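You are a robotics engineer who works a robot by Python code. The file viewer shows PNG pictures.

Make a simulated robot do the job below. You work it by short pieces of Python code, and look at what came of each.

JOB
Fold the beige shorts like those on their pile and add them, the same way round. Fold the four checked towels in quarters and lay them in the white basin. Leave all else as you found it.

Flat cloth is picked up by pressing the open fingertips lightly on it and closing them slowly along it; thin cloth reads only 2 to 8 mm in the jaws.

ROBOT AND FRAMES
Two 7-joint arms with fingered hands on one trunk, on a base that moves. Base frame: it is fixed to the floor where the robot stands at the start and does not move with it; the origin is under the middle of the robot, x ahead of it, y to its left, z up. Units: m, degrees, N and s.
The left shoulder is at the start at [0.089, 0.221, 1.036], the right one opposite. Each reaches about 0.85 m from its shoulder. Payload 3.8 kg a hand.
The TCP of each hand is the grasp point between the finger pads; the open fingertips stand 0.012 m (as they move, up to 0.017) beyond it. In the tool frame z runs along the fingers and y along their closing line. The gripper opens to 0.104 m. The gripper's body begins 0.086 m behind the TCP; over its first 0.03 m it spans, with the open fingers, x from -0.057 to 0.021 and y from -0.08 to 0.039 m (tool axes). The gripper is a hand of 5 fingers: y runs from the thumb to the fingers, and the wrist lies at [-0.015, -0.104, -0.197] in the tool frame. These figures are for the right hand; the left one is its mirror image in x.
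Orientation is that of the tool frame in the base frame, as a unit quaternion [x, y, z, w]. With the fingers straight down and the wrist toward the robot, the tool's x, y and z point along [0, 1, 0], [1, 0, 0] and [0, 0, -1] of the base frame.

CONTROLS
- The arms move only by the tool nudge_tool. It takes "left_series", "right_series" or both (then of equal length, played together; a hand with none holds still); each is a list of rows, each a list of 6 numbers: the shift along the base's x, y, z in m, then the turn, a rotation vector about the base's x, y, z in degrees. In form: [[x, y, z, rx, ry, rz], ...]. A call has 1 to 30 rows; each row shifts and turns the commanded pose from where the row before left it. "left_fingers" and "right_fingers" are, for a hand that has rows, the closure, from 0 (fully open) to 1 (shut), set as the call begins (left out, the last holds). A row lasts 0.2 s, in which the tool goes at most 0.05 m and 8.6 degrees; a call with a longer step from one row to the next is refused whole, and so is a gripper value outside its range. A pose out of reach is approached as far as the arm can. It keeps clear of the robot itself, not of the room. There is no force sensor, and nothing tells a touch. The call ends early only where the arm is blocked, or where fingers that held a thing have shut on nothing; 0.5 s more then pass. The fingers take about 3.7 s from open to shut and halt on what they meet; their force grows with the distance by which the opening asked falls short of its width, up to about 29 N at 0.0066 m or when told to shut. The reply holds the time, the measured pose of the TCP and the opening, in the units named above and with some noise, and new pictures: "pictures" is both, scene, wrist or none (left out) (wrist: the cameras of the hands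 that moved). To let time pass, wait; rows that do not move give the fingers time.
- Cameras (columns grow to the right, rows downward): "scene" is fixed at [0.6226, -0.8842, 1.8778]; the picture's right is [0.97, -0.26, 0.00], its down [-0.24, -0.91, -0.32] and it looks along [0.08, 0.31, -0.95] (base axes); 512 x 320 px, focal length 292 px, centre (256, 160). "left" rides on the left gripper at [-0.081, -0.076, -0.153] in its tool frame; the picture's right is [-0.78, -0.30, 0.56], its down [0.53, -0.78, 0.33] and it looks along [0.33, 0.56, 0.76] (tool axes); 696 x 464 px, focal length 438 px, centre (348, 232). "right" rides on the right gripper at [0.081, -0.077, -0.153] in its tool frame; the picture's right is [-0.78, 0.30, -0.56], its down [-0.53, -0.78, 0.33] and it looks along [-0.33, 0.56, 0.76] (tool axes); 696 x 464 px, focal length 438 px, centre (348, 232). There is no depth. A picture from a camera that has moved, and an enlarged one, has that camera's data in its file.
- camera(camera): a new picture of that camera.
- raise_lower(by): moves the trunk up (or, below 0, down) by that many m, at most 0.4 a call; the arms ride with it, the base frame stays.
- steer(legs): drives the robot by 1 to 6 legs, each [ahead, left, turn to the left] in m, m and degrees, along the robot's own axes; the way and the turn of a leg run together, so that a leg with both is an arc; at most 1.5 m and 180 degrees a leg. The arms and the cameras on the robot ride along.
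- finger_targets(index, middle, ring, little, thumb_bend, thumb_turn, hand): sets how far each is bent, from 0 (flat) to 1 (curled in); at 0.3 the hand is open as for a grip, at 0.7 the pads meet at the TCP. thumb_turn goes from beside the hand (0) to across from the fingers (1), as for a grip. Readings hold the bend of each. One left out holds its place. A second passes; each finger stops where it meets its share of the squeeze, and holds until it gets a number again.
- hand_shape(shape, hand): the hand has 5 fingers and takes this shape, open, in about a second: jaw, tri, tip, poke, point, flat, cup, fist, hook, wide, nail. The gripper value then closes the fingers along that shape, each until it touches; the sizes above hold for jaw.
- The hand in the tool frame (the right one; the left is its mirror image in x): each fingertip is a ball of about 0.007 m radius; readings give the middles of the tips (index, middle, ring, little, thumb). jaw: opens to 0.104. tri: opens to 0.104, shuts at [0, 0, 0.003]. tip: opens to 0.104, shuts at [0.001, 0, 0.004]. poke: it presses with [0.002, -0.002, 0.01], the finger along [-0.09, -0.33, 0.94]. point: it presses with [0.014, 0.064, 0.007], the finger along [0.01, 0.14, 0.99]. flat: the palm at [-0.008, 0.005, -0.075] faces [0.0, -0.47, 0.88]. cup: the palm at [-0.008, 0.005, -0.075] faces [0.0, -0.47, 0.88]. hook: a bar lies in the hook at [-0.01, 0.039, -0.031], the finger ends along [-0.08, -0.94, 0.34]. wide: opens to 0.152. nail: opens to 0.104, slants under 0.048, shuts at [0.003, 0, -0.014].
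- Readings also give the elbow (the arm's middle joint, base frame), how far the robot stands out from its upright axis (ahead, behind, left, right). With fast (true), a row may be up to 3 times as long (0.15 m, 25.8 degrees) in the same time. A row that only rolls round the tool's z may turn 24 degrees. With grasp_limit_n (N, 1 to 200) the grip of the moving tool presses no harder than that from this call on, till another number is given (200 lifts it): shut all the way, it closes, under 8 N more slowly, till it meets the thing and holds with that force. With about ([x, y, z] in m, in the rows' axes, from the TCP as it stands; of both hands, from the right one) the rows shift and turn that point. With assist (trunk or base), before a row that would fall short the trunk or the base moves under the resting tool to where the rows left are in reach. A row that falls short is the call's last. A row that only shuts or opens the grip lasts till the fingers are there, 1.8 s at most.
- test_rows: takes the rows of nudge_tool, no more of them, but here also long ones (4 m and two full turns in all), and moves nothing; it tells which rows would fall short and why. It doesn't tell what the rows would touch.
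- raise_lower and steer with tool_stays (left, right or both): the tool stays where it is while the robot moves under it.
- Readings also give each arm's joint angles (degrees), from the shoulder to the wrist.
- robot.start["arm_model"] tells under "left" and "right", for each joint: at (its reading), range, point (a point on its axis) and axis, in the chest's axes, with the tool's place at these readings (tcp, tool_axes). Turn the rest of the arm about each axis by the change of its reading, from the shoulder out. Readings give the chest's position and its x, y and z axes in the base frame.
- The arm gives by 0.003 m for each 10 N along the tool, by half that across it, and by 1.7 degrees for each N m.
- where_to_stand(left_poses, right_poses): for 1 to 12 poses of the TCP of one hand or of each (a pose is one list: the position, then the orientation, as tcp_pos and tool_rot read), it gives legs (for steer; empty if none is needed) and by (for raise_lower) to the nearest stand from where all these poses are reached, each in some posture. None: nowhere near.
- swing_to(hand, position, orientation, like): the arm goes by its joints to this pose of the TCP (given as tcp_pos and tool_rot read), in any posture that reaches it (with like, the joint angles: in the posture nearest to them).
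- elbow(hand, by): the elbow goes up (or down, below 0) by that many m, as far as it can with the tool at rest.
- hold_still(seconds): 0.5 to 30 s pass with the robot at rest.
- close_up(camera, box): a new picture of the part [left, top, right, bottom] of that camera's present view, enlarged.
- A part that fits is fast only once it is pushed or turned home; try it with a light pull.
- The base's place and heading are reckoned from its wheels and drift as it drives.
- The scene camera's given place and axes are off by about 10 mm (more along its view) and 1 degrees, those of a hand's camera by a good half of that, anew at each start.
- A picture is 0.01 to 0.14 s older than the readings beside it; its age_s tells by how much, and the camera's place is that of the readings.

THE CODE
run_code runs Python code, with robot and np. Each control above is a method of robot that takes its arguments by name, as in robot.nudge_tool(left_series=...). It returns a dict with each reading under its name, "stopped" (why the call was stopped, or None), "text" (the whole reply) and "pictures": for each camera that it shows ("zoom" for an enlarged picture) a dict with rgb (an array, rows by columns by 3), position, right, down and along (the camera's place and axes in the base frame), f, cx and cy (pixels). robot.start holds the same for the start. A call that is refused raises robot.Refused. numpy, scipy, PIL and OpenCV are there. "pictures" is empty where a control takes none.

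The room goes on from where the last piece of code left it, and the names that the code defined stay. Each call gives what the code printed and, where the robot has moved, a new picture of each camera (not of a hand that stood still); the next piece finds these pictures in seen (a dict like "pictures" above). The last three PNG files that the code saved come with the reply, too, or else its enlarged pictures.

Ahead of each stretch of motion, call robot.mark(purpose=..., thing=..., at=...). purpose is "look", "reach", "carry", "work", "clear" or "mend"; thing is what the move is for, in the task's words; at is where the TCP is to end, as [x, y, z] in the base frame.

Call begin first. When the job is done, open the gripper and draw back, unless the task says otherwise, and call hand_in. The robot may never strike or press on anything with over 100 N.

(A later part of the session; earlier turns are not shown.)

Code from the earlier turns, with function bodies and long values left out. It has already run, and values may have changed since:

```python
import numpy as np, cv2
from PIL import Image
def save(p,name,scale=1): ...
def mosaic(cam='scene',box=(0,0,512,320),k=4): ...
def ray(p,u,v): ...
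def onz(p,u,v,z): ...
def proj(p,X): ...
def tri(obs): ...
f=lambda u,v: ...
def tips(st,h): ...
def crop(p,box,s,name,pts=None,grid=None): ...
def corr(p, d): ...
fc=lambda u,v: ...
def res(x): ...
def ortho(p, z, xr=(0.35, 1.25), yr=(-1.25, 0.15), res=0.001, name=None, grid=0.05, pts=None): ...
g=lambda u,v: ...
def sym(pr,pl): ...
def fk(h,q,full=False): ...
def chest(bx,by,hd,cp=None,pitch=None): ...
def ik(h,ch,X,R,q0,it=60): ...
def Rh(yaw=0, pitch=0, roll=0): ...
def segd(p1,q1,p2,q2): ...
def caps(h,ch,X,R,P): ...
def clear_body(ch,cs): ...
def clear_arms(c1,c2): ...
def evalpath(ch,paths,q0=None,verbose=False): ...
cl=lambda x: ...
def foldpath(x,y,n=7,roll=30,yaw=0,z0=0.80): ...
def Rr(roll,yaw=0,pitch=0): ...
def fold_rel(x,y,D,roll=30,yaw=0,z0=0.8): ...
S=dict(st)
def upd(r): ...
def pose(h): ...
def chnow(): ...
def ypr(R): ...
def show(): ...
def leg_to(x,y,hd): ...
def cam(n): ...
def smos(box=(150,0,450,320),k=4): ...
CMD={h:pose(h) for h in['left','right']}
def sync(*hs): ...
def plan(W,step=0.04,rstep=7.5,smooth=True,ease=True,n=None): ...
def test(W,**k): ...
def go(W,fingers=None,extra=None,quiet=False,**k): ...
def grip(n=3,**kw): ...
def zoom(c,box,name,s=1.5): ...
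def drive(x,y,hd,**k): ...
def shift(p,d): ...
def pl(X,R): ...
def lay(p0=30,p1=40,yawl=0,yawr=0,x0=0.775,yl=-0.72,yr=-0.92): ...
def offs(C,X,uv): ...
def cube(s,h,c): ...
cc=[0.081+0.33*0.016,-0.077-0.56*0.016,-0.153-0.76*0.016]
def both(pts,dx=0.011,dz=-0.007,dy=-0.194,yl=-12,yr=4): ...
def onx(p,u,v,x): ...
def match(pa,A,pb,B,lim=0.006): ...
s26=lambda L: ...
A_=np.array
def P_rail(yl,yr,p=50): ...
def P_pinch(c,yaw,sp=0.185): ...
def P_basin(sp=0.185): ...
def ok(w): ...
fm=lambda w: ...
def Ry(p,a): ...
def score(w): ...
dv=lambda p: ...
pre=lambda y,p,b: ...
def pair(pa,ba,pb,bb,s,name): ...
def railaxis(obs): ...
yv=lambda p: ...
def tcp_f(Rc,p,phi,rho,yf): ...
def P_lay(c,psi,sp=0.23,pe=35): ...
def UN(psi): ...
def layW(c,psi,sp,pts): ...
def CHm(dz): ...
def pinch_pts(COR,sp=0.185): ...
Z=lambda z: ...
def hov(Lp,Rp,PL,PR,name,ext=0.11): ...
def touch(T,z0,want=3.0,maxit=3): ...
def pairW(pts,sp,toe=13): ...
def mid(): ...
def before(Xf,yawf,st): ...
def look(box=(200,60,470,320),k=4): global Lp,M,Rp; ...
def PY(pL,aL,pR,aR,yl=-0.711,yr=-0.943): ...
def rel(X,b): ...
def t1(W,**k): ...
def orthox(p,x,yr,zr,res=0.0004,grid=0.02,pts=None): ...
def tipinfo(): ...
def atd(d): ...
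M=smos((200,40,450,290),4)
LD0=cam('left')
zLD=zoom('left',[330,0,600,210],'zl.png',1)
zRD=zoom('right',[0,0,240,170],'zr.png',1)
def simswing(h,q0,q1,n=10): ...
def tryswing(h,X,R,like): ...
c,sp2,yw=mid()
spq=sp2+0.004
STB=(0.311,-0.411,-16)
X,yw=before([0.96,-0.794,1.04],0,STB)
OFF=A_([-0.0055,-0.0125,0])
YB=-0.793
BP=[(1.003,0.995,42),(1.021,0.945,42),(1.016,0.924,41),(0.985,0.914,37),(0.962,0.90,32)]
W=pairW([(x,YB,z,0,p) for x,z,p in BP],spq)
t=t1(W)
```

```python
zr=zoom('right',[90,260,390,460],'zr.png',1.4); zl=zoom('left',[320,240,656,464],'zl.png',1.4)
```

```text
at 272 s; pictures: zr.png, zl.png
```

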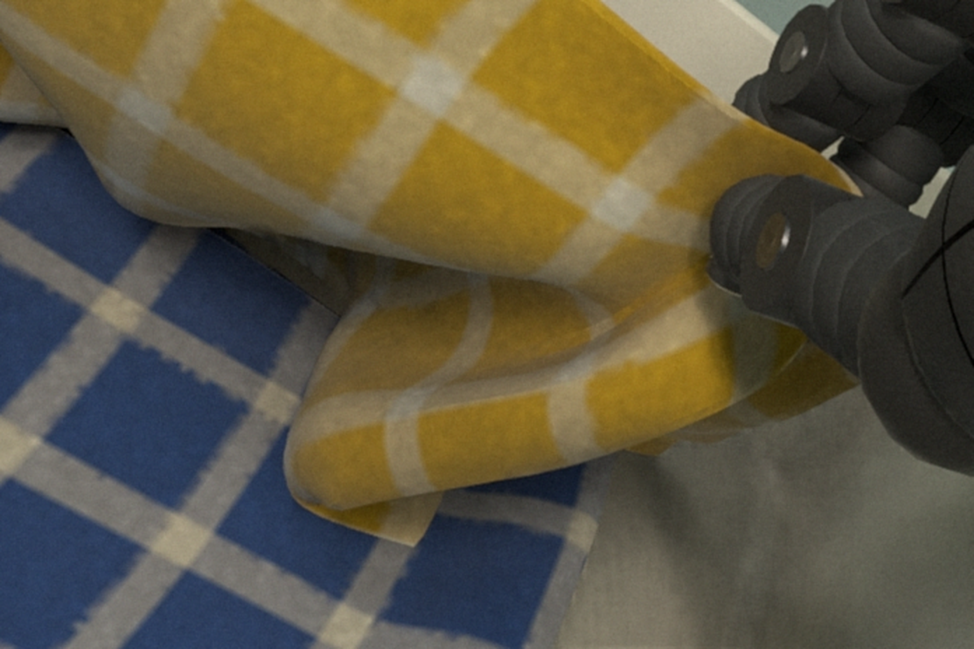

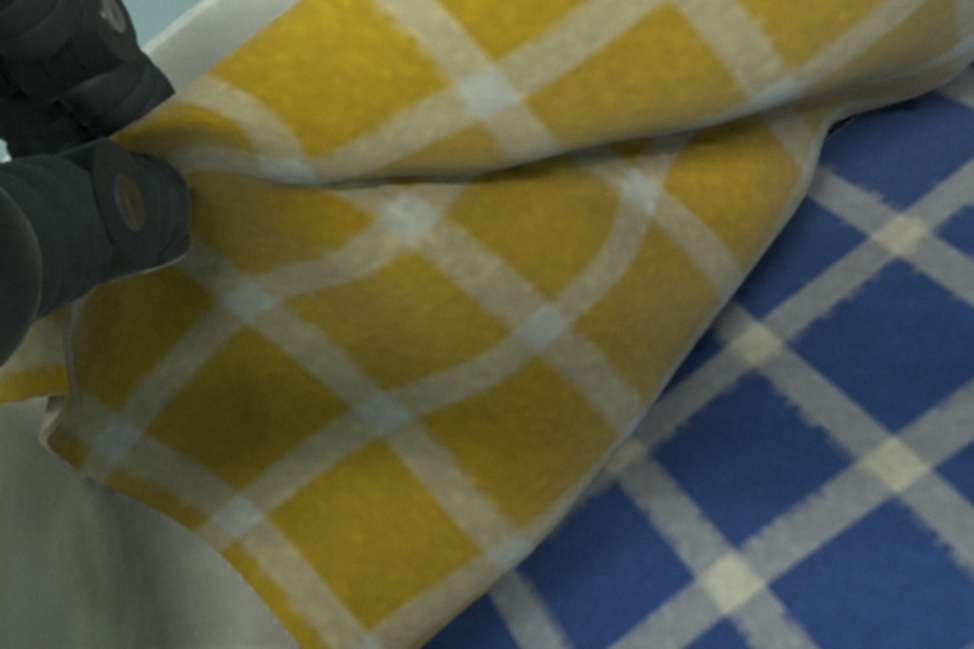

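```python
BP=[(0.93,0.877,22),(0.903,0.845,13),(0.889,0.828,9)]
go(pairW([(x,YB,z,0,p) for x,z,p in BP],spq),step=0.018); look((270,130,420,280),6)
ortho(shift(M,OFF),0.797,(0.8,1.08),(-0.98,-0.6),0.0005,grid=0.02,name='o.png')
```

```text
left [ 0.8896 -0.7031  0.8355] d(mm) [ 0.6 -1.4  0.5] ypr [-13.4   9.7   0.1] w 0.0 bend [0.69, 0.71, 0.72, 0.72, 0.69, 1.0]
right [ 0.8893 -0.8837  0.8277] d(mm) [ 0.3  0.6 -0.3] ypr [13.   9.1 -0.1] w 0.0 bend [0.69, 0.71, 0.72, 0.72, 0.67, 1.0]
at 274 s; pictures: scene, right, left, m.png, o.png
```

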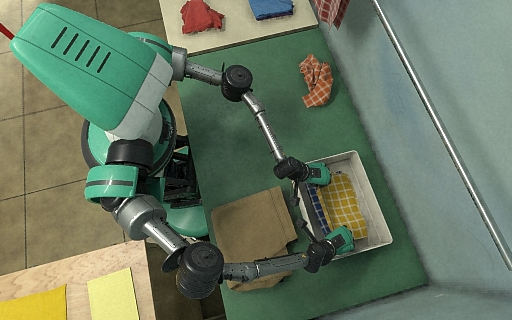

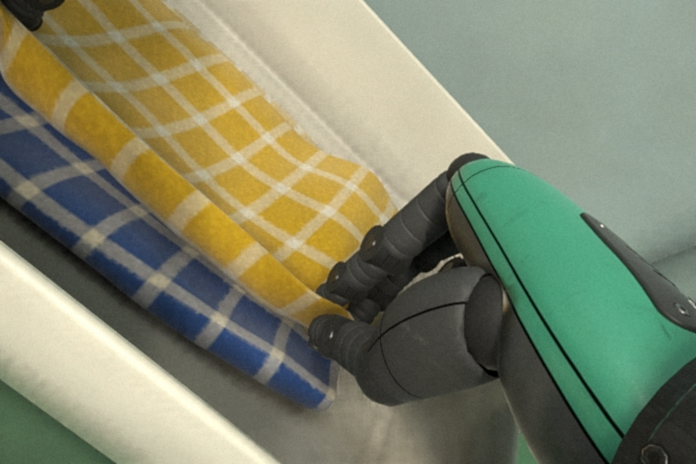

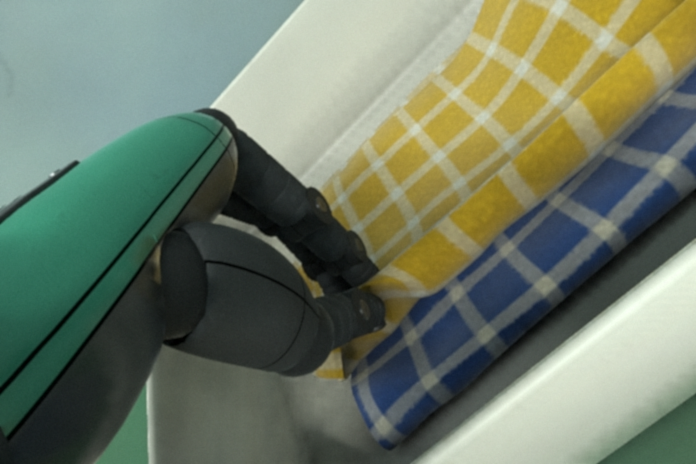

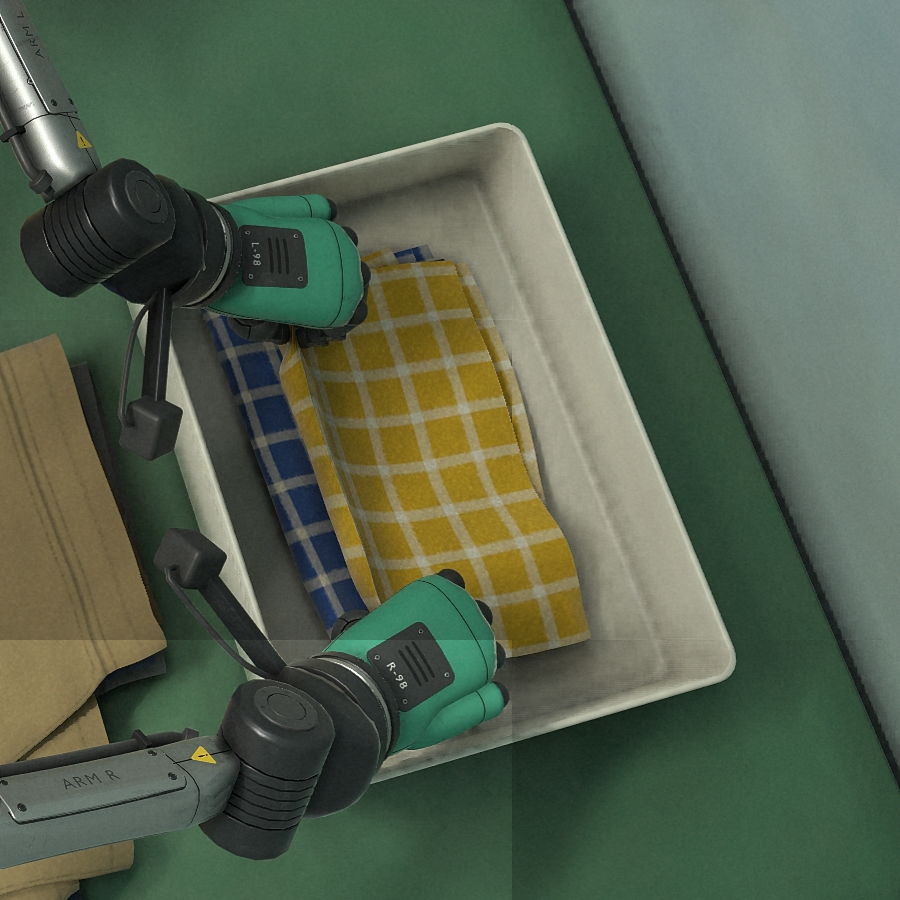

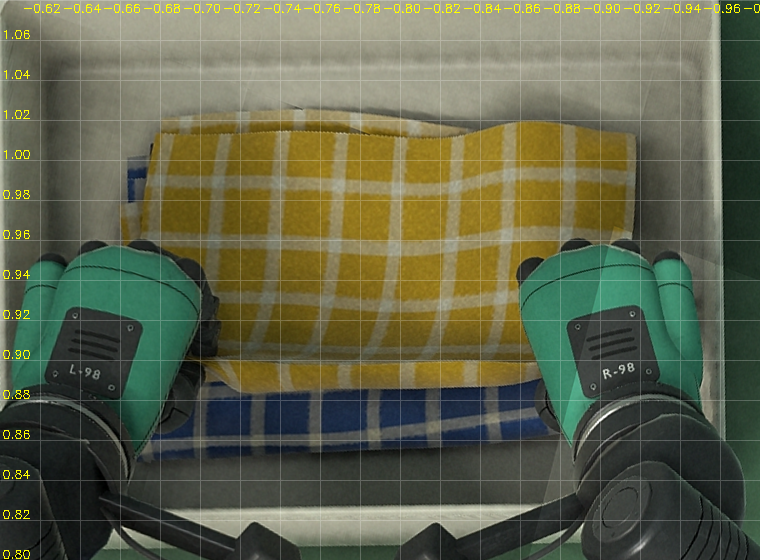

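```python
go(pairW([(0.884,YB,0.826,0,7)],spq),quiet=True)
robot.mark(purpose='clear',thing='yellow checked towel',at=[0.876,YB,0.95])
grip(n=2,left=0.66,right=0.66)
go(pairW([(0.874,YB,0.834,0,3),(0.872,YB,0.86,0,4),(0.872,YB,0.95,0,16)],spq),step=0.025); show()
look((270,130,420,280),6)
```

```text
left [ 0.8842 -0.7032  0.8329] d(mm) [ 0.2 -1.5 -0.1] w 0.035 bend [0.56, 0.56, 0.56, 0.56, 0.57, 1.0] t 275.9
right [ 0.8843 -0.8837  0.8263] d(mm) [0.3 0.6 0.3] w 0.0353 bend [0.57, 0.56, 0.56, 0.56, 0.56, 1.0] t 275.9
left [ 0.8724 -0.7029  0.9567] d(mm) [ 0.4 -1.2 -0.3] ypr [-13.   16.6  -0.3] w 0.035 bend [0.56, 0.56, 0.56, 0.56, 0.57, 1.0]
right [ 0.873  -0.8838  0.9499] d(mm) [ 1.   0.5 -0.1] ypr [13.5 16.3 -0. ] w 0.035 bend [0.57, 0.56, 0.56, 0.56, 0.56, 1.0]
t 277.9 base [0.3115, -0.4105, -15.7] chest [0.3325, -0.4174, 1.1137] trunk [-0.19, 0.266]
  left [ 0.8724 -0.7029  0.9567] ypr [-13.   16.6  -0.3] w 0.035 q [97.3, -0.3, -84.3, 75.7, 32.8, -83.2, 79.5] elb [0.7018, -0.3241, 1.0921]
  right [ 0.873  -0.8838  0.9499] ypr [13.5 16.3 -0. ] w 0.035 q [132.8, 56.2, -135.7, 81.7, -44.0, 25.0, 148.3] elb [0.4048, -0.9069, 1.1839]
at 278 s; pictures: scene, right, left, m.png
```

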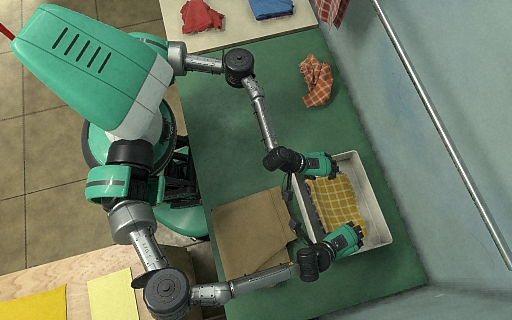

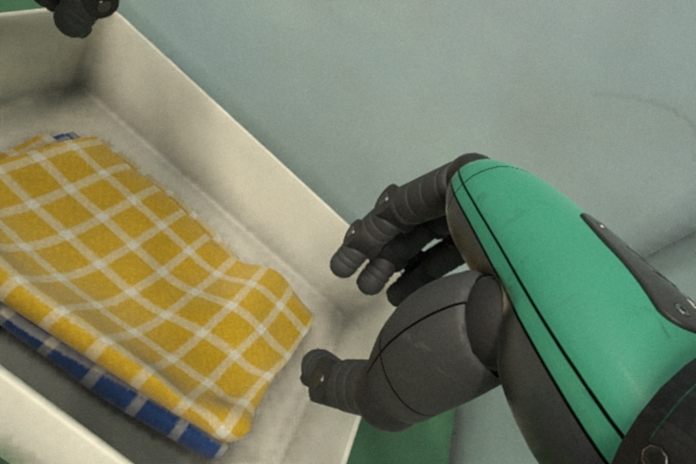

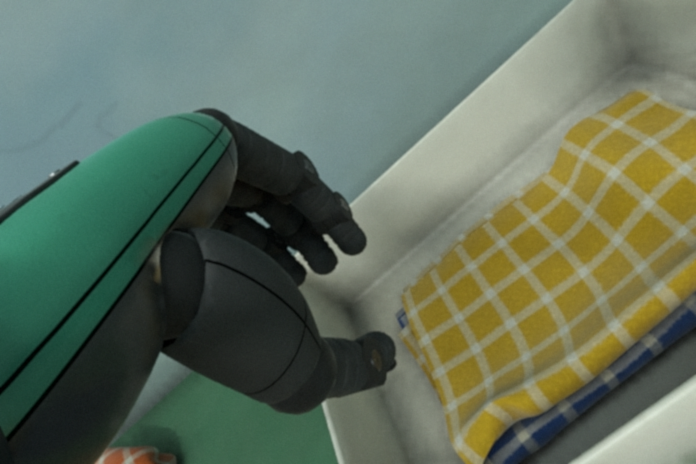

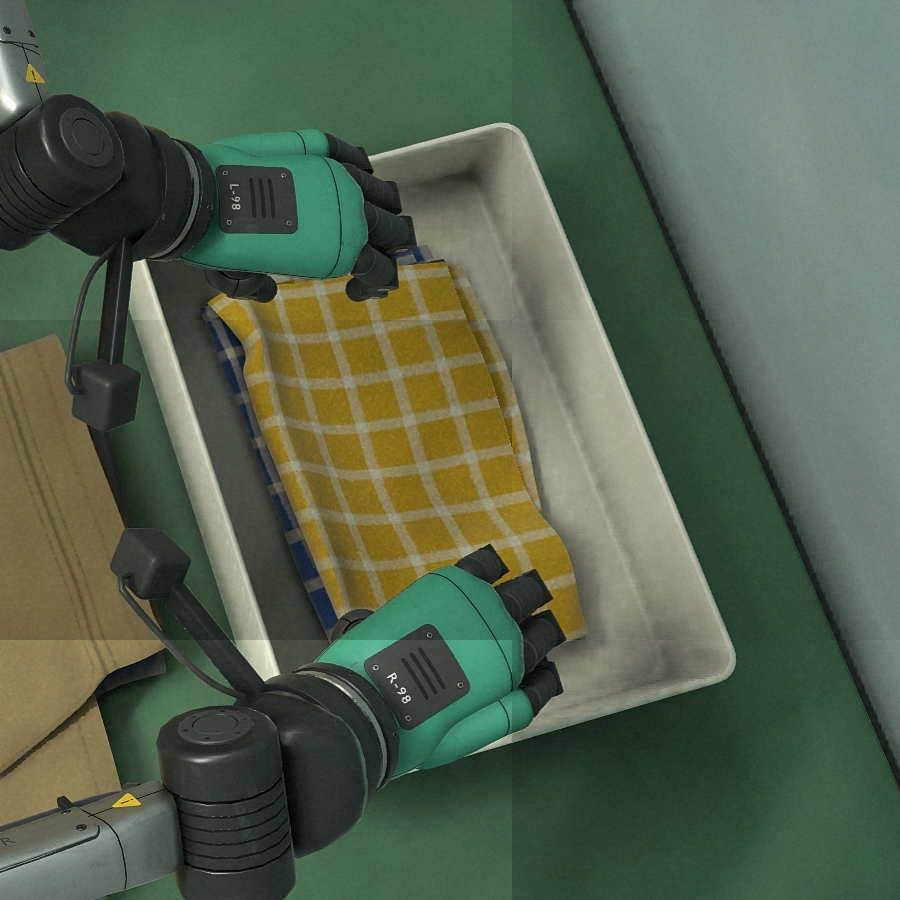

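```python
zr=zoom('right',[0,120,345,464],'zr.png',1.4); zl=zoom('left',[380,70,696,464],'zl.png',1.4)
for n,a,b in[('back corner',(494,304),(308,375)),('front corner',None,(168,440)),('front 1st/edge',(492,393),(177,410)),('front 2nd/edge',(449,315),(255,312)),('f 2nd/c9',(377,331),(197,249)),('f 3rd/c9',(333,254),(259,152))]:
    if a: X,e=tri([(zLD,*a),(zRD,*b)]); print(n,X.round(3),e)
Image.fromarray(orthox(LD0,1.025,(-0.34,0.06),(1.04,1.4))).save('o.png')
```

```text
back corner [ 0.981 -0.308  1.136] [0.0093 0.0093]
front 1st/edge [ 0.961 -0.301  1.123] [0.0094 0.0094]
front 2nd/edge [ 0.968 -0.3    1.145] [0.0083 0.0083]
f 2nd/c9 [ 0.967 -0.284  1.149] [0.0099 0.0099]
f 3rd/c9 [ 0.965 -0.287  1.173] [0.0098 0.0098]
at 278 s; pictures: zr.png, zl.png, o.png
```

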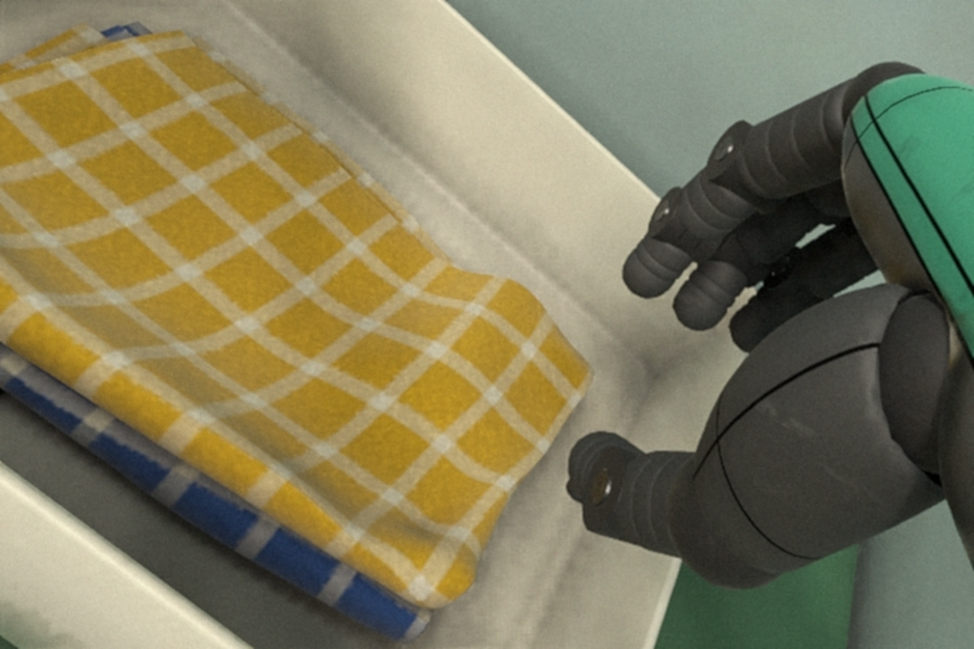

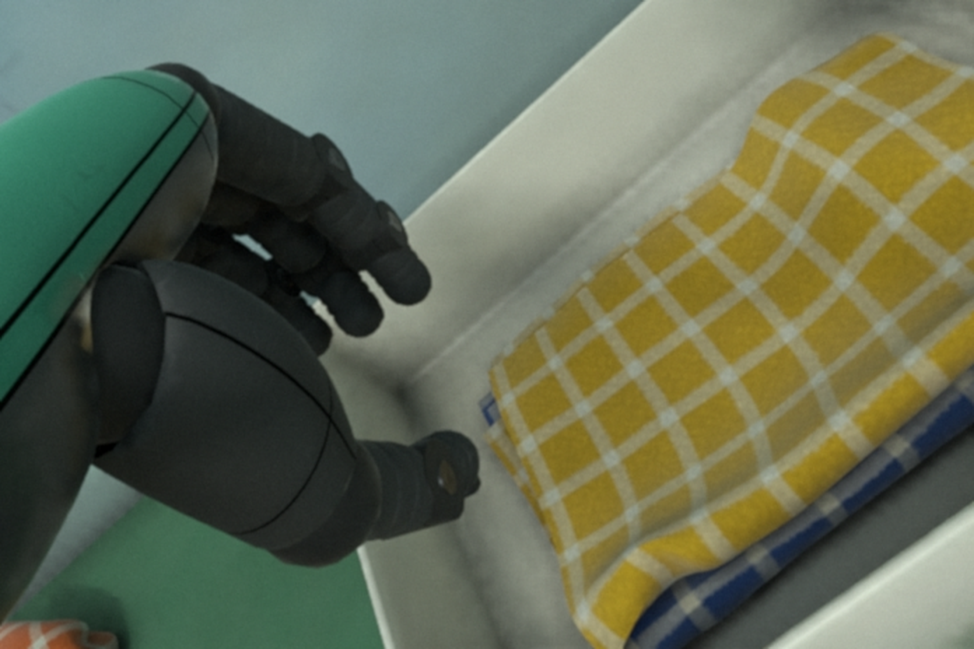

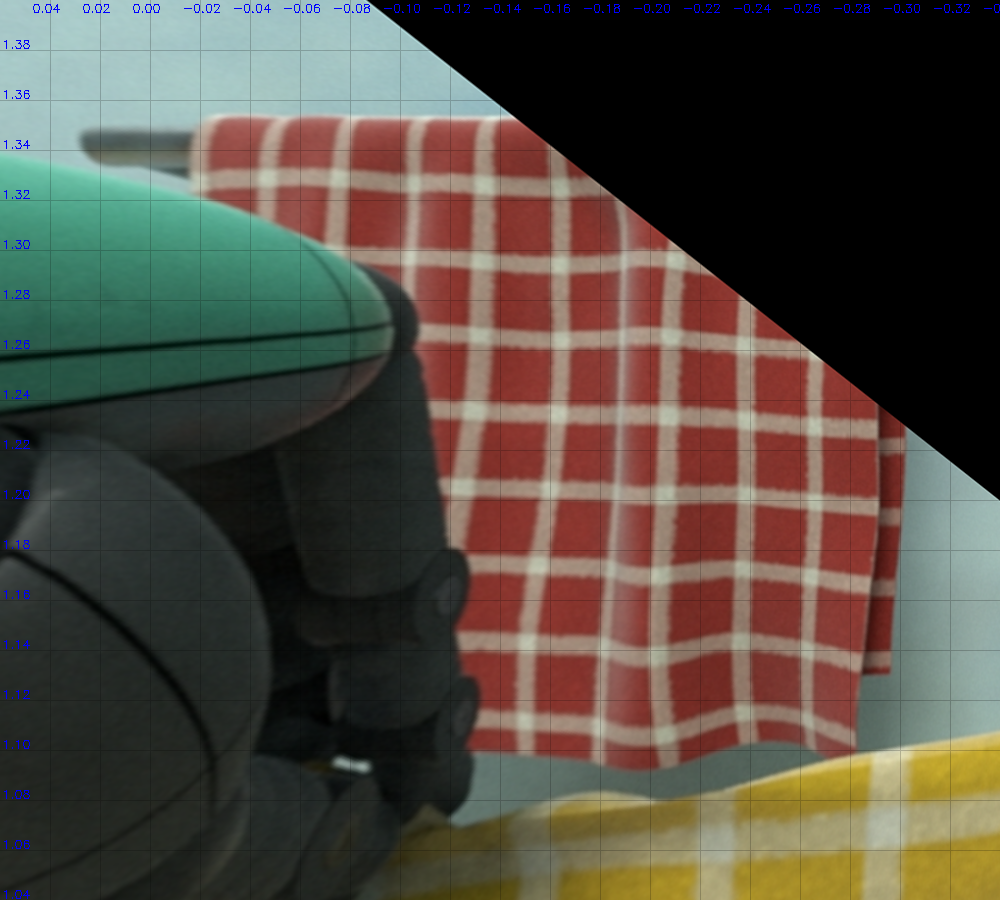

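```python
QU={'left':[120,30,-90,70,40,-70,80],'right':[120,30,-100,70,40,-70,100]}
def PRD(p,aL=0,aR=0):
    return {'left':[(A_([1.024,-0.045,1.343])-d*dv(p),Ry(p,aL)) for d in(0.06,0.008)],
            'right':[(A_([1.032,-0.272,1.331])-d*dv(p),Ry(p,aR)) for d in(0.06,0.008)]}
for st in[(0.25,-0.30,10),(0.27,-0.32,10),(0.25,-0.30,5),(0.23,-0.27,8),(0.19,-0.16,0),(0.28,-0.34,14)]:
  for dz in(0.06,0.11,0.16):
    out=[]
    for h in('left','right'):
      for p in(45,52,60):
        w=evalpath(chest(*st,*CHm(dz)),{h:PRD(p)[h]},QU); out.append('%3d/%2d'%(w['err']*1000,w['elb']))
      out.append('|')
    print(st,dz,'leg dist %.3f'%np.hypot(0.483-st[0],-0.06-st[1]),' '.join(out))
for p in(48,56):
    PP=PRD(p); print(robot.where_to_stand(left_poses=[pl(*w) for w in PP['left']],right_poses=[pl(*w) for w in PP['right']])['text'])
```

```text
(0.25, -0.3, 10) 0.06 leg dist 0.334   0/25   0/43   0/53 |   0/46   0/56   0/63 |
(0.25, -0.3, 10) 0.11 leg dist 0.334   0/37   0/48   0/56 |   0/52   0/60   0/66 |
(0.25, -0.3, 10) 0.16 leg dist 0.334   0/41   0/51   0/57 |   0/55   0/62   0/67 |
(0.27, -0.32, 10) 0.06 leg dist 0.336   0/40   0/52   0/60 |   0/50   0/59   0/67 |
(0.27, -0.32, 10) 0.11 leg dist 0.336   0/48   0/57   0/64 |   0/56   0/64   0/69 |
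(0.27, -0.32, 10) 0.16 leg dist 0.336   0/51   0/59   0/64 |   0/59   0/66   0/70 |
(0.25, -0.3, 5) 0.06 leg dist 0.334   0/41   0/53   0/61 |   0/33   0/46   0/55 |
(0.25, -0.3, 5) 0.11 leg dist 0.334   0/48   0/57   0/64 |   0/42   0/51   0/58 |
(0.25, -0.3, 5) 0.16 leg dist 0.334   0/52   0/60   0/65 |   0/46   0/53   0/59 |
(0.23, -0.27, 8) 0.06 leg dist 0.329   4/ 7   0/36   0/48 |   0/37   0/49   0/58 |
(0.23, -0.27, 8) 0.11 leg dist 0.329   0/27   0/42   0/51 |   0/45   0/54   0/61 |
(0.23, -0.27, 8) 0.16 leg dist 0.329   0/34   0/45   0/52 |   0/48   0/56   0/61 |
(0.19, -0.16, 0) 0.06 leg dist 0.310  27/17   0/16   0/38 |  31/17   1/10   0/36 |
(0.19, -0.16, 0) 0.11 leg dist 0.310  11/ 3   0/30   0/42 |  19/20   0/26   0/39 |
(0.19, -0.16, 0) 0.16 leg dist 0.310   2/10   0/34   0/43 |   8/ 4   0/29   0/39 |
(0.28, -0.34, 14) 0.06 leg dist 0.346   0/34   0/48   0/57 |   0/57   0/65   0/72 |
(0.28, -0.34, 14) 0.11 leg dist 0.346   0/43   0/53   0/60 |   0/62   0/69   0/74 |
(0.28, -0.34, 14) 0.16 leg dist 0.346   0/47   0/55   0/61 |   0/65   0/71   0/75 |
legs: None
by: None
legs: [[0.0, 0.075, 0.0], [0.0, 0.0, 30.0]]
by: -0.1
at 278 s; pictures: scene
```

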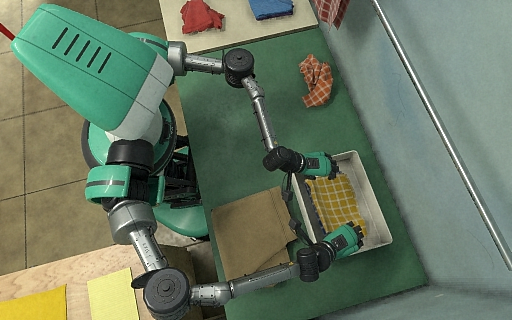

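```python
robot.mark(purpose='reach',thing='red checked towel on the rail',at=[1.02,-0.045,1.345])
drive(0.275,-0.335,10)
RL=A_([1.025,-0.047,1.343]); RR=A_([1.032,-0.274,1.331]); RLo=Ry(50,0); RRo=Ry(50,0)
W={'left':[(A_([0.87,-0.22,1.13]),Rh(8,34)),(A_([0.885,-0.065,1.33]),Rh(2,48))],'right':[(A_([0.90,-0.44,1.12]),Rh(20,34)),(A_([0.895,-0.29,1.32]),Rh(3,48))]}
Wt={h:W[h]+[(c-d*R[:,2],R) for d in(0.06,0.006)] for h,c,R in(('left',RL,RLo),('right',RR,RRo))}
r=test(Wt)
```

```text
t 280.2 base [0.2748, -0.3357, 10.0] chest [0.2962, -0.3316, 1.114] trunk [-0.189, 0.268]
  left [ 0.9067 -0.3538  0.9568] ypr [12.7 16.8 -0.1] w 0.035 q [97.4, -0.5, -84.4, 75.7, 32.6, -83.3, 79.5] elb [0.588, -0.0869, 1.0919]
  right [ 0.9863 -0.5162  0.9496] ypr [39.3 16.2  0.1] w 0.035 q [132.7, 56.2, -135.7, 81.7, -44.0, 25.0, 148.3] elb [0.5749, -0.7408, 1.184]
rows 17 | right hand would fall short: row 7, 8, 9, 10, 11, 12, 13, 15 (row 7: joint 5, 7 at its end (1 is at the shoulder); short by 0.04 m and 4.0 degrees; another posture of the arm reaches the last pose; with assist the robot looks for a place from which the rows are in reach)
{'err': 0.079, 'body': 0.179, 'arms': 0.035, 'elb': 79.989, 'zmin': 1.099, 'lim': 1.0}
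at 280 s; pictures: scene, right, left
```

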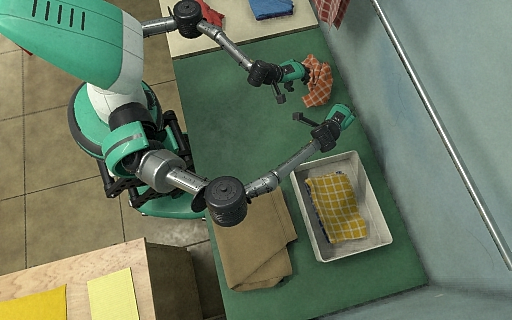

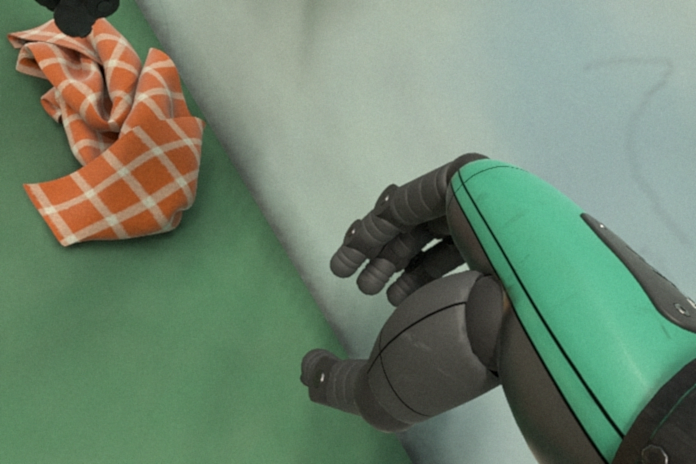

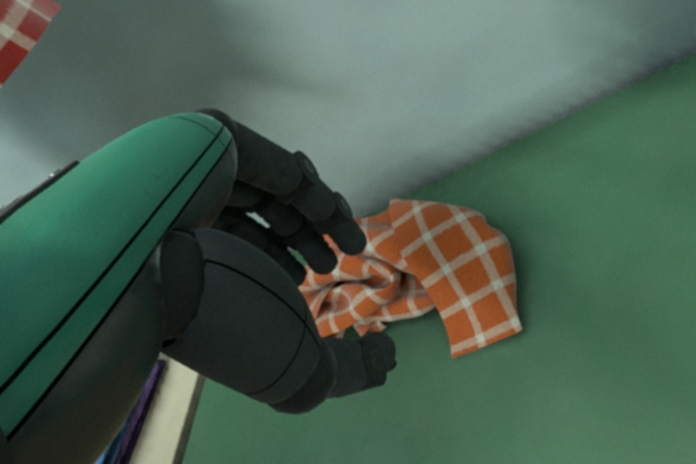

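```python
LO0=cam('left');RO0=cam('right'); zLO=zoom('left',[280,170,560,380],'zl.png',1.4); zRO=zoom('right',[0,0,390,260],'zr.png',1.4)
for x,y,z,yw,p in[(0.97,-0.51,1.04,36,42),(0.96,-0.50,1.06,34,48),(0.97,-0.51,1.03,36,52)]:
    W={'left':[(A_([0.89,-0.30,1.05]),Rh(10,34)),(A_([0.87,-0.18,1.18]),Rh(6,44)),(A_([0.885,-0.065,1.33]),Rh(2,48))],
       'right':[(A_([x,y,z]),Rh(yw,p)),(A_([0.90,-0.41,1.17]),Rh(14,50)),(A_([0.895,-0.29,1.32]),Rh(3,48))]}
    Wt={h:W[h]+[(c-d*R[:,2],R) for d in(0.06,0.006)] for h,c,R in(('left',RL,RLo),('right',RR,RRo))}
    r=test(Wt)
rows,poses=plan(Wt); w=evalpath(chnow(),{'right':poses['right']},{h:S[h+'_joint angles'] for h in CMD},verbose=True)
```

```text
rows 18 | every row is in reach
{'err': 0.117, 'body': 0.164, 'arms': 0.042, 'elb': 78.73, 'zmin': 1.051, 'lim': 1.0}
rows 19 | every row is in reach
{'err': 0.023, 'body': 0.171, 'arms': 0.038, 'elb': 77.785, 'zmin': 1.096, 'lim': 1.0}
rows 20 | every row is in reach
{'err': 0.0, 'body': 0.135, 'arms': 0.022, 'elb': 50.132, 'zmin': 1.073, 'lim': 11.917}
0 right [ 0.985 -0.517  0.955] [ 113.   64. -107.   84.  -67.   30.  160.] 0.0 elbow [ 0.57 -0.76  1.13] body 0.311
1 right [ 0.984 -0.516  0.967] [ 111.   68. -105.   88.  -66.   23.  158.] 0.0002 elbow [ 0.55 -0.78  1.12] body 0.315
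2 right [ 0.981 -0.515  0.983] [ 110.   72. -105.   92.  -61.   15.  152.] 0.0 elbow [ 0.54 -0.79  1.12] body 0.318
3 right [ 0.977 -0.513  1.   ] [ 108.   75. -103.   96.  -45.    8.  135.] 0.0 elbow [ 0.52 -0.79  1.11] body 0.32
4 right [ 0.973 -0.511  1.02 ] [ 89.  77. -81.  99. -25.   5. 111.] 0.0 elbow [ 0.51 -0.8   1.09] body 0.321
5 right [ 0.966 -0.507  1.041] [ 86.  79. -78. 104. -16.  -1. 103.] 0.0 elbow [ 0.51 -0.8   1.09] body 0.32
6 right [ 0.951 -0.492  1.068] [105.  80. -94. 111.   7. -12.  84.] 0.0 elbow [ 0.5  -0.81  1.11] body 0.308
7 right [ 0.931 -0.469  1.098] [103.  79. -87. 119.  18. -26.  75.] 0.0 elbow [ 0.5  -0.8   1.11] body 0.284
8 right [ 0.913 -0.443  1.129] [102.  75. -79. 124.  22. -41.  72.] 0.0 elbow [ 0.52 -0.79  1.11] body 0.249
9 right [ 0.901 -0.417  1.161] [102.  68. -73. 125.  25. -56.  70.] 0.0 elbow [ 0.55 -0.77  1.12] body 0.213
10 right [ 0.899 -0.393  1.191] [103.  59. -69. 122.  27. -66.  67.] 0.0 elbow [ 0.58 -0.75  1.13] body 0.19
11 right [ 0.897 -0.365  1.224] [108.  50. -68. 117.  28. -74.  66.] 0.0 elbow [ 0.61 -0.71  1.14] body 0.171
12 right [ 0.896 -0.336  1.257] [112.  42. -68. 111.  29. -80.  65.] 0.0 elbow [ 0.63 -0.67  1.16] body 0.154
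13 right [ 0.895 -0.311  1.287] [117.  34. -68. 103.  30. -84.  64.] 0.0 elbow [ 0.64 -0.64  1.19] body 0.142
14 right [ 0.895 -0.293  1.314] [120.  28. -68.  96.  30. -87.  62.] 0.0 elbow [ 0.64 -0.61  1.21] body 0.135
15 right [ 0.905 -0.284  1.337] [123.  23. -69.  89.  30. -86.  61.] 0.0 elbow [ 0.64 -0.59  1.22] body 0.139
16 right [ 0.943 -0.277  1.358] [124.  18. -69.  76.  28. -80.  58.] 0.0 elbow [ 0.64 -0.56  1.23] body 0.161
17 right [ 0.983 -0.274  1.369] [124.  12. -68.  63.  25. -74.  54.] 0.0 elbow [ 0.64 -0.53  1.23] body 0.173
18 right [ 1.013 -0.274  1.353] [122.  10. -68.  58.  23. -69.  54.] 0.0 elbow [ 0.64 -0.52  1.22] body 0.179
19 right [ 1.027 -0.274  1.335] [120.  10. -69.  57.  22. -67.  55.] 0.0 elbow [ 0.65 -0.52  1.21] body 0.184
at 280 s; pictures: scene, zl.png, zr.png
```

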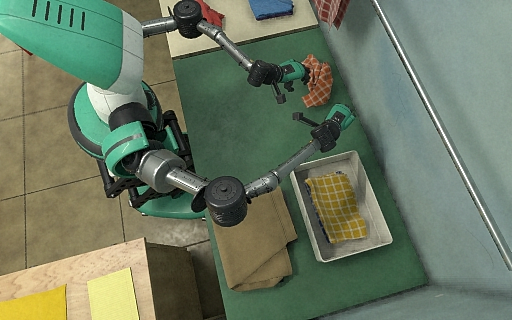

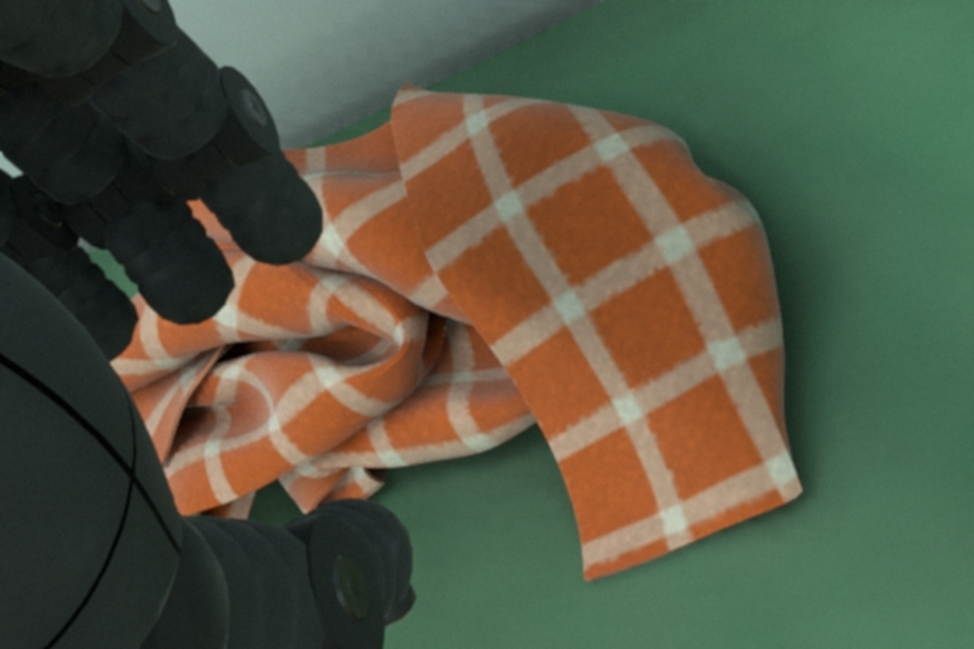

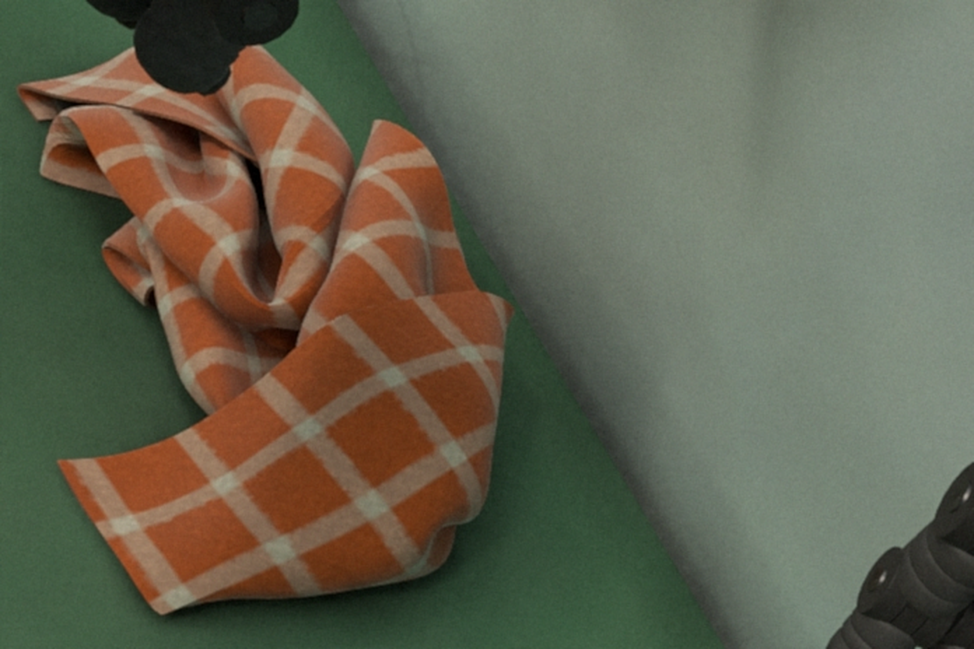

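```python
go(W,fingers={'left':0.74,'right':0.74}); show()
LY0=cam('left');RY0=cam('right')
Image.fromarray(np.hstack([orthox(LY0,1.022,(-0.22,0.04),(1.06,1.38)),orthox(RY0,1.028,(-0.34,-0.10),(1.06,1.38))])).save('o.png')
```

```text
left [ 0.8859 -0.0651  1.33  ] d(mm) [ 0.9 -0.1  0. ] ypr [ 1.9 48.6 -0.2] w 0.0259 bend [0.59, 0.6, 0.59, 0.6, 0.6, 1.0]
right [ 0.8952 -0.2876  1.3204] d(mm) [0.2 2.4 0.4] ypr [ 3.9 48.2 -0.6] w 0.0281 bend [0.59, 0.6, 0.59, 0.59, 0.59, 1.0]
t 284.4 base [0.2748, -0.3357, 10.0] chest [0.2964, -0.331, 1.1135] trunk [-0.189, 0.268]
  left [ 0.8859 -0.0651  1.33  ] ypr [ 1.9 48.6 -0.2] w 0.0259 q [119.3, 45.7, -66.6, 94.1, 48.9, -60.1, 45.6] elb [0.4669, 0.1169, 1.188]
  right [ 0.8952 -0.2876  1.3204] ypr [ 3.9 48.2 -0.6] w 0.0281 q [139.2, 29.1, -90.1, 94.3, 44.0, -78.5, 73.2] elb [0.6021, -0.619, 1.2729]
at 284 s; pictures: scene, right, left, o.png
```

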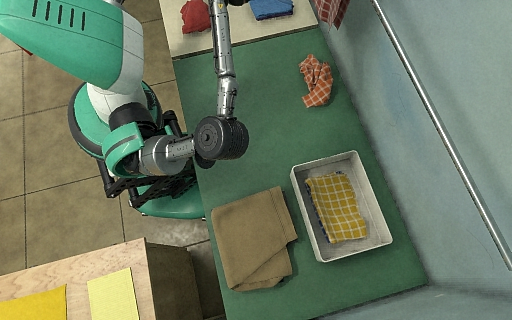

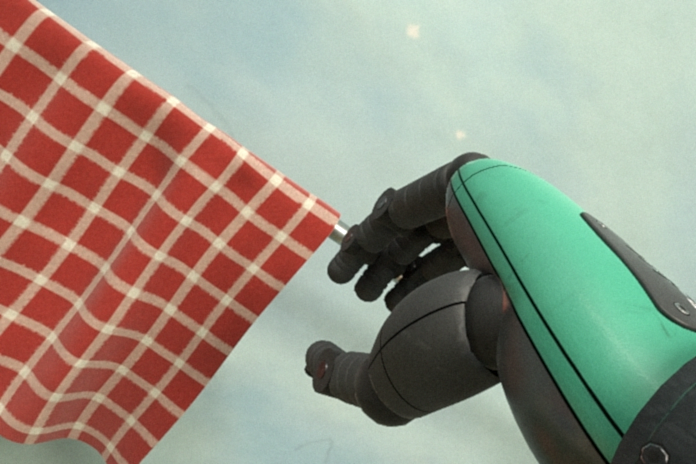

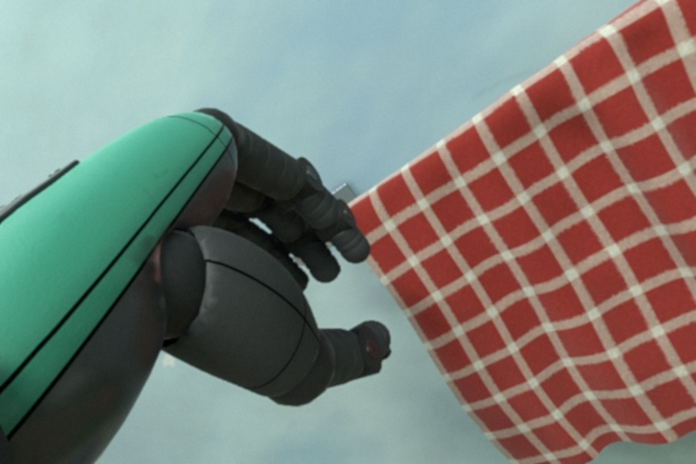

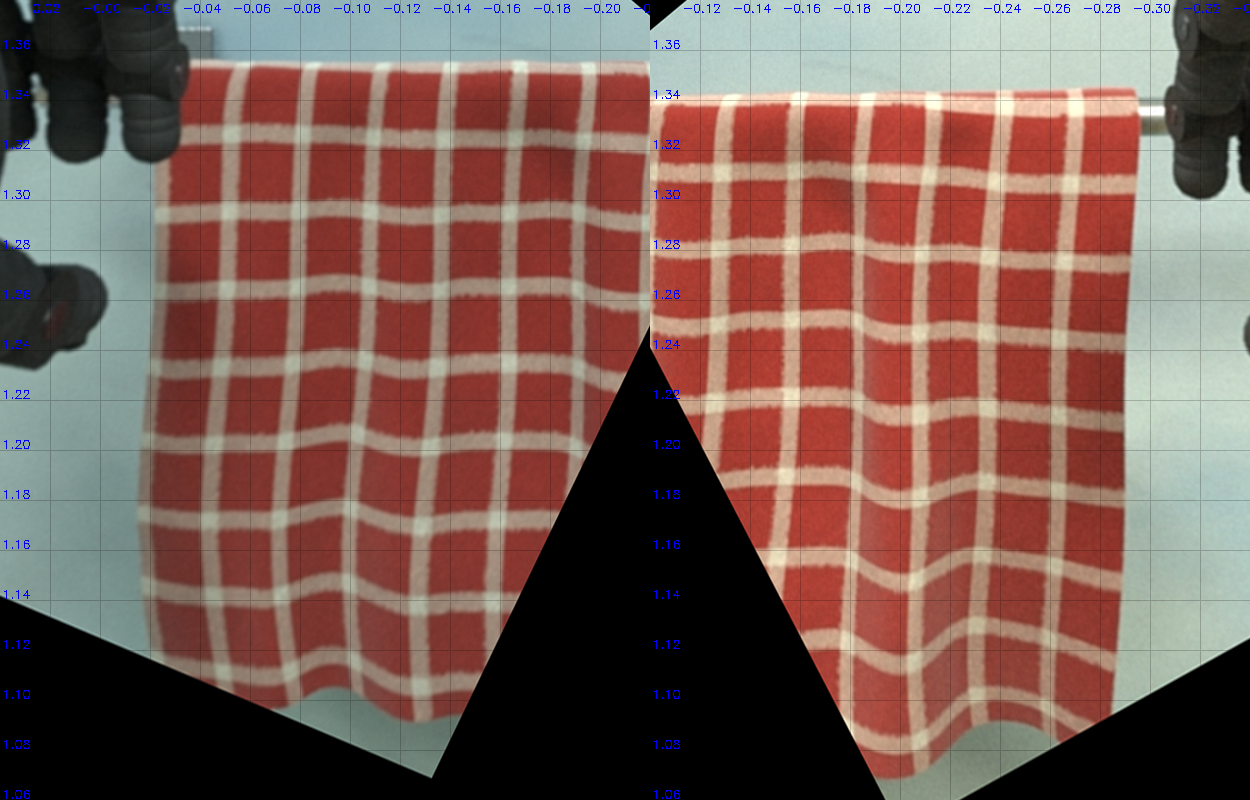

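```python
zl0=zoom('left',[330,130,510,290],'zl0.png',1); zr0=zoom('right',[200,130,380,290],'zr0.png',1)
RL=A_([1.025,-0.047,1.343]); RR=A_([1.031,-0.272,1.332]); RLo=Ry(48,0); RRo=Ry(50,0)
RH={'left':(RL,RLo),'right':(RR,RRo)}
W={h:[(c-0.09*R[:,2]+Z(-0.025),R),(c-0.045*R[:,2],R)] for h,(c,R) in RH.items()}
t=t1({h:W[h]+atd(0.006)[h] for h in W}); print(t[:200])
if 'every row' in t:
    go(W,step=0.03); show()
    zl1=zoom('left',[330,250,510,410],'zl.png',1); zr1=zoom('right',[170,250,350,410],'zr.png',1)
    f=lambda a,b:np.hstack([a['rgb'],b['rgb']]).astype(np.uint8)
    Image.fromarray(f(zl0,zl1)).save('a.png');Image.fromarray(f(zr0,zr1)).save('b.png')
```

```text
every row is in reach
left fingertips at the last pose, as now bent (base frame): [[1.038, -0.053, 1.359], [1.038, -0.036, 1.359], [1.036, -0.02, 1.362], [1.028, -0.005, 1.372], [1.01, -0.047, 1.329]]
left [ 0.9927 -0.0478  1.372 ] d(mm) [ 1.1 -0.8 -1.1] ypr [ 0.1 48.6 -0.4] w 0.0259 bend [0.59, 0.6, 0.59, 0.6, 0.6, 1.0]
right [ 0.9971 -0.2713  1.3608] d(mm) [ 0.6  0.7 -0.1] ypr [ 0.6 50.3 -0.7] w 0.0281 bend [0.59, 0.6, 0.59, 0.59, 0.59, 1.0]
t 286.1 base [0.2748, -0.3357, 10.0] chest [0.296, -0.3313, 1.1144] trunk [-0.189, 0.268]
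  left [ 0.9927 -0.0478  1.372 ] ypr [ 0.1 48.6 -0.4] w 0.0259 q [122.8, 25.4, -66.2, 53.8, 57.6, -47.2, 23.5] elb [0.5252, 0.0358, 1.2221]
  right [ 0.9971 -0.2713  1.3608] ypr [ 0.6 50.3 -0.7] w 0.0281 q [136.6, 13.5, -93.1, 60.8, 42.5, -64.8, 64.8] elb [0.6131, -0.54, 1.2759]
at 286 s; pictures: scene, right, left, zr.png, a.png, b.png
```

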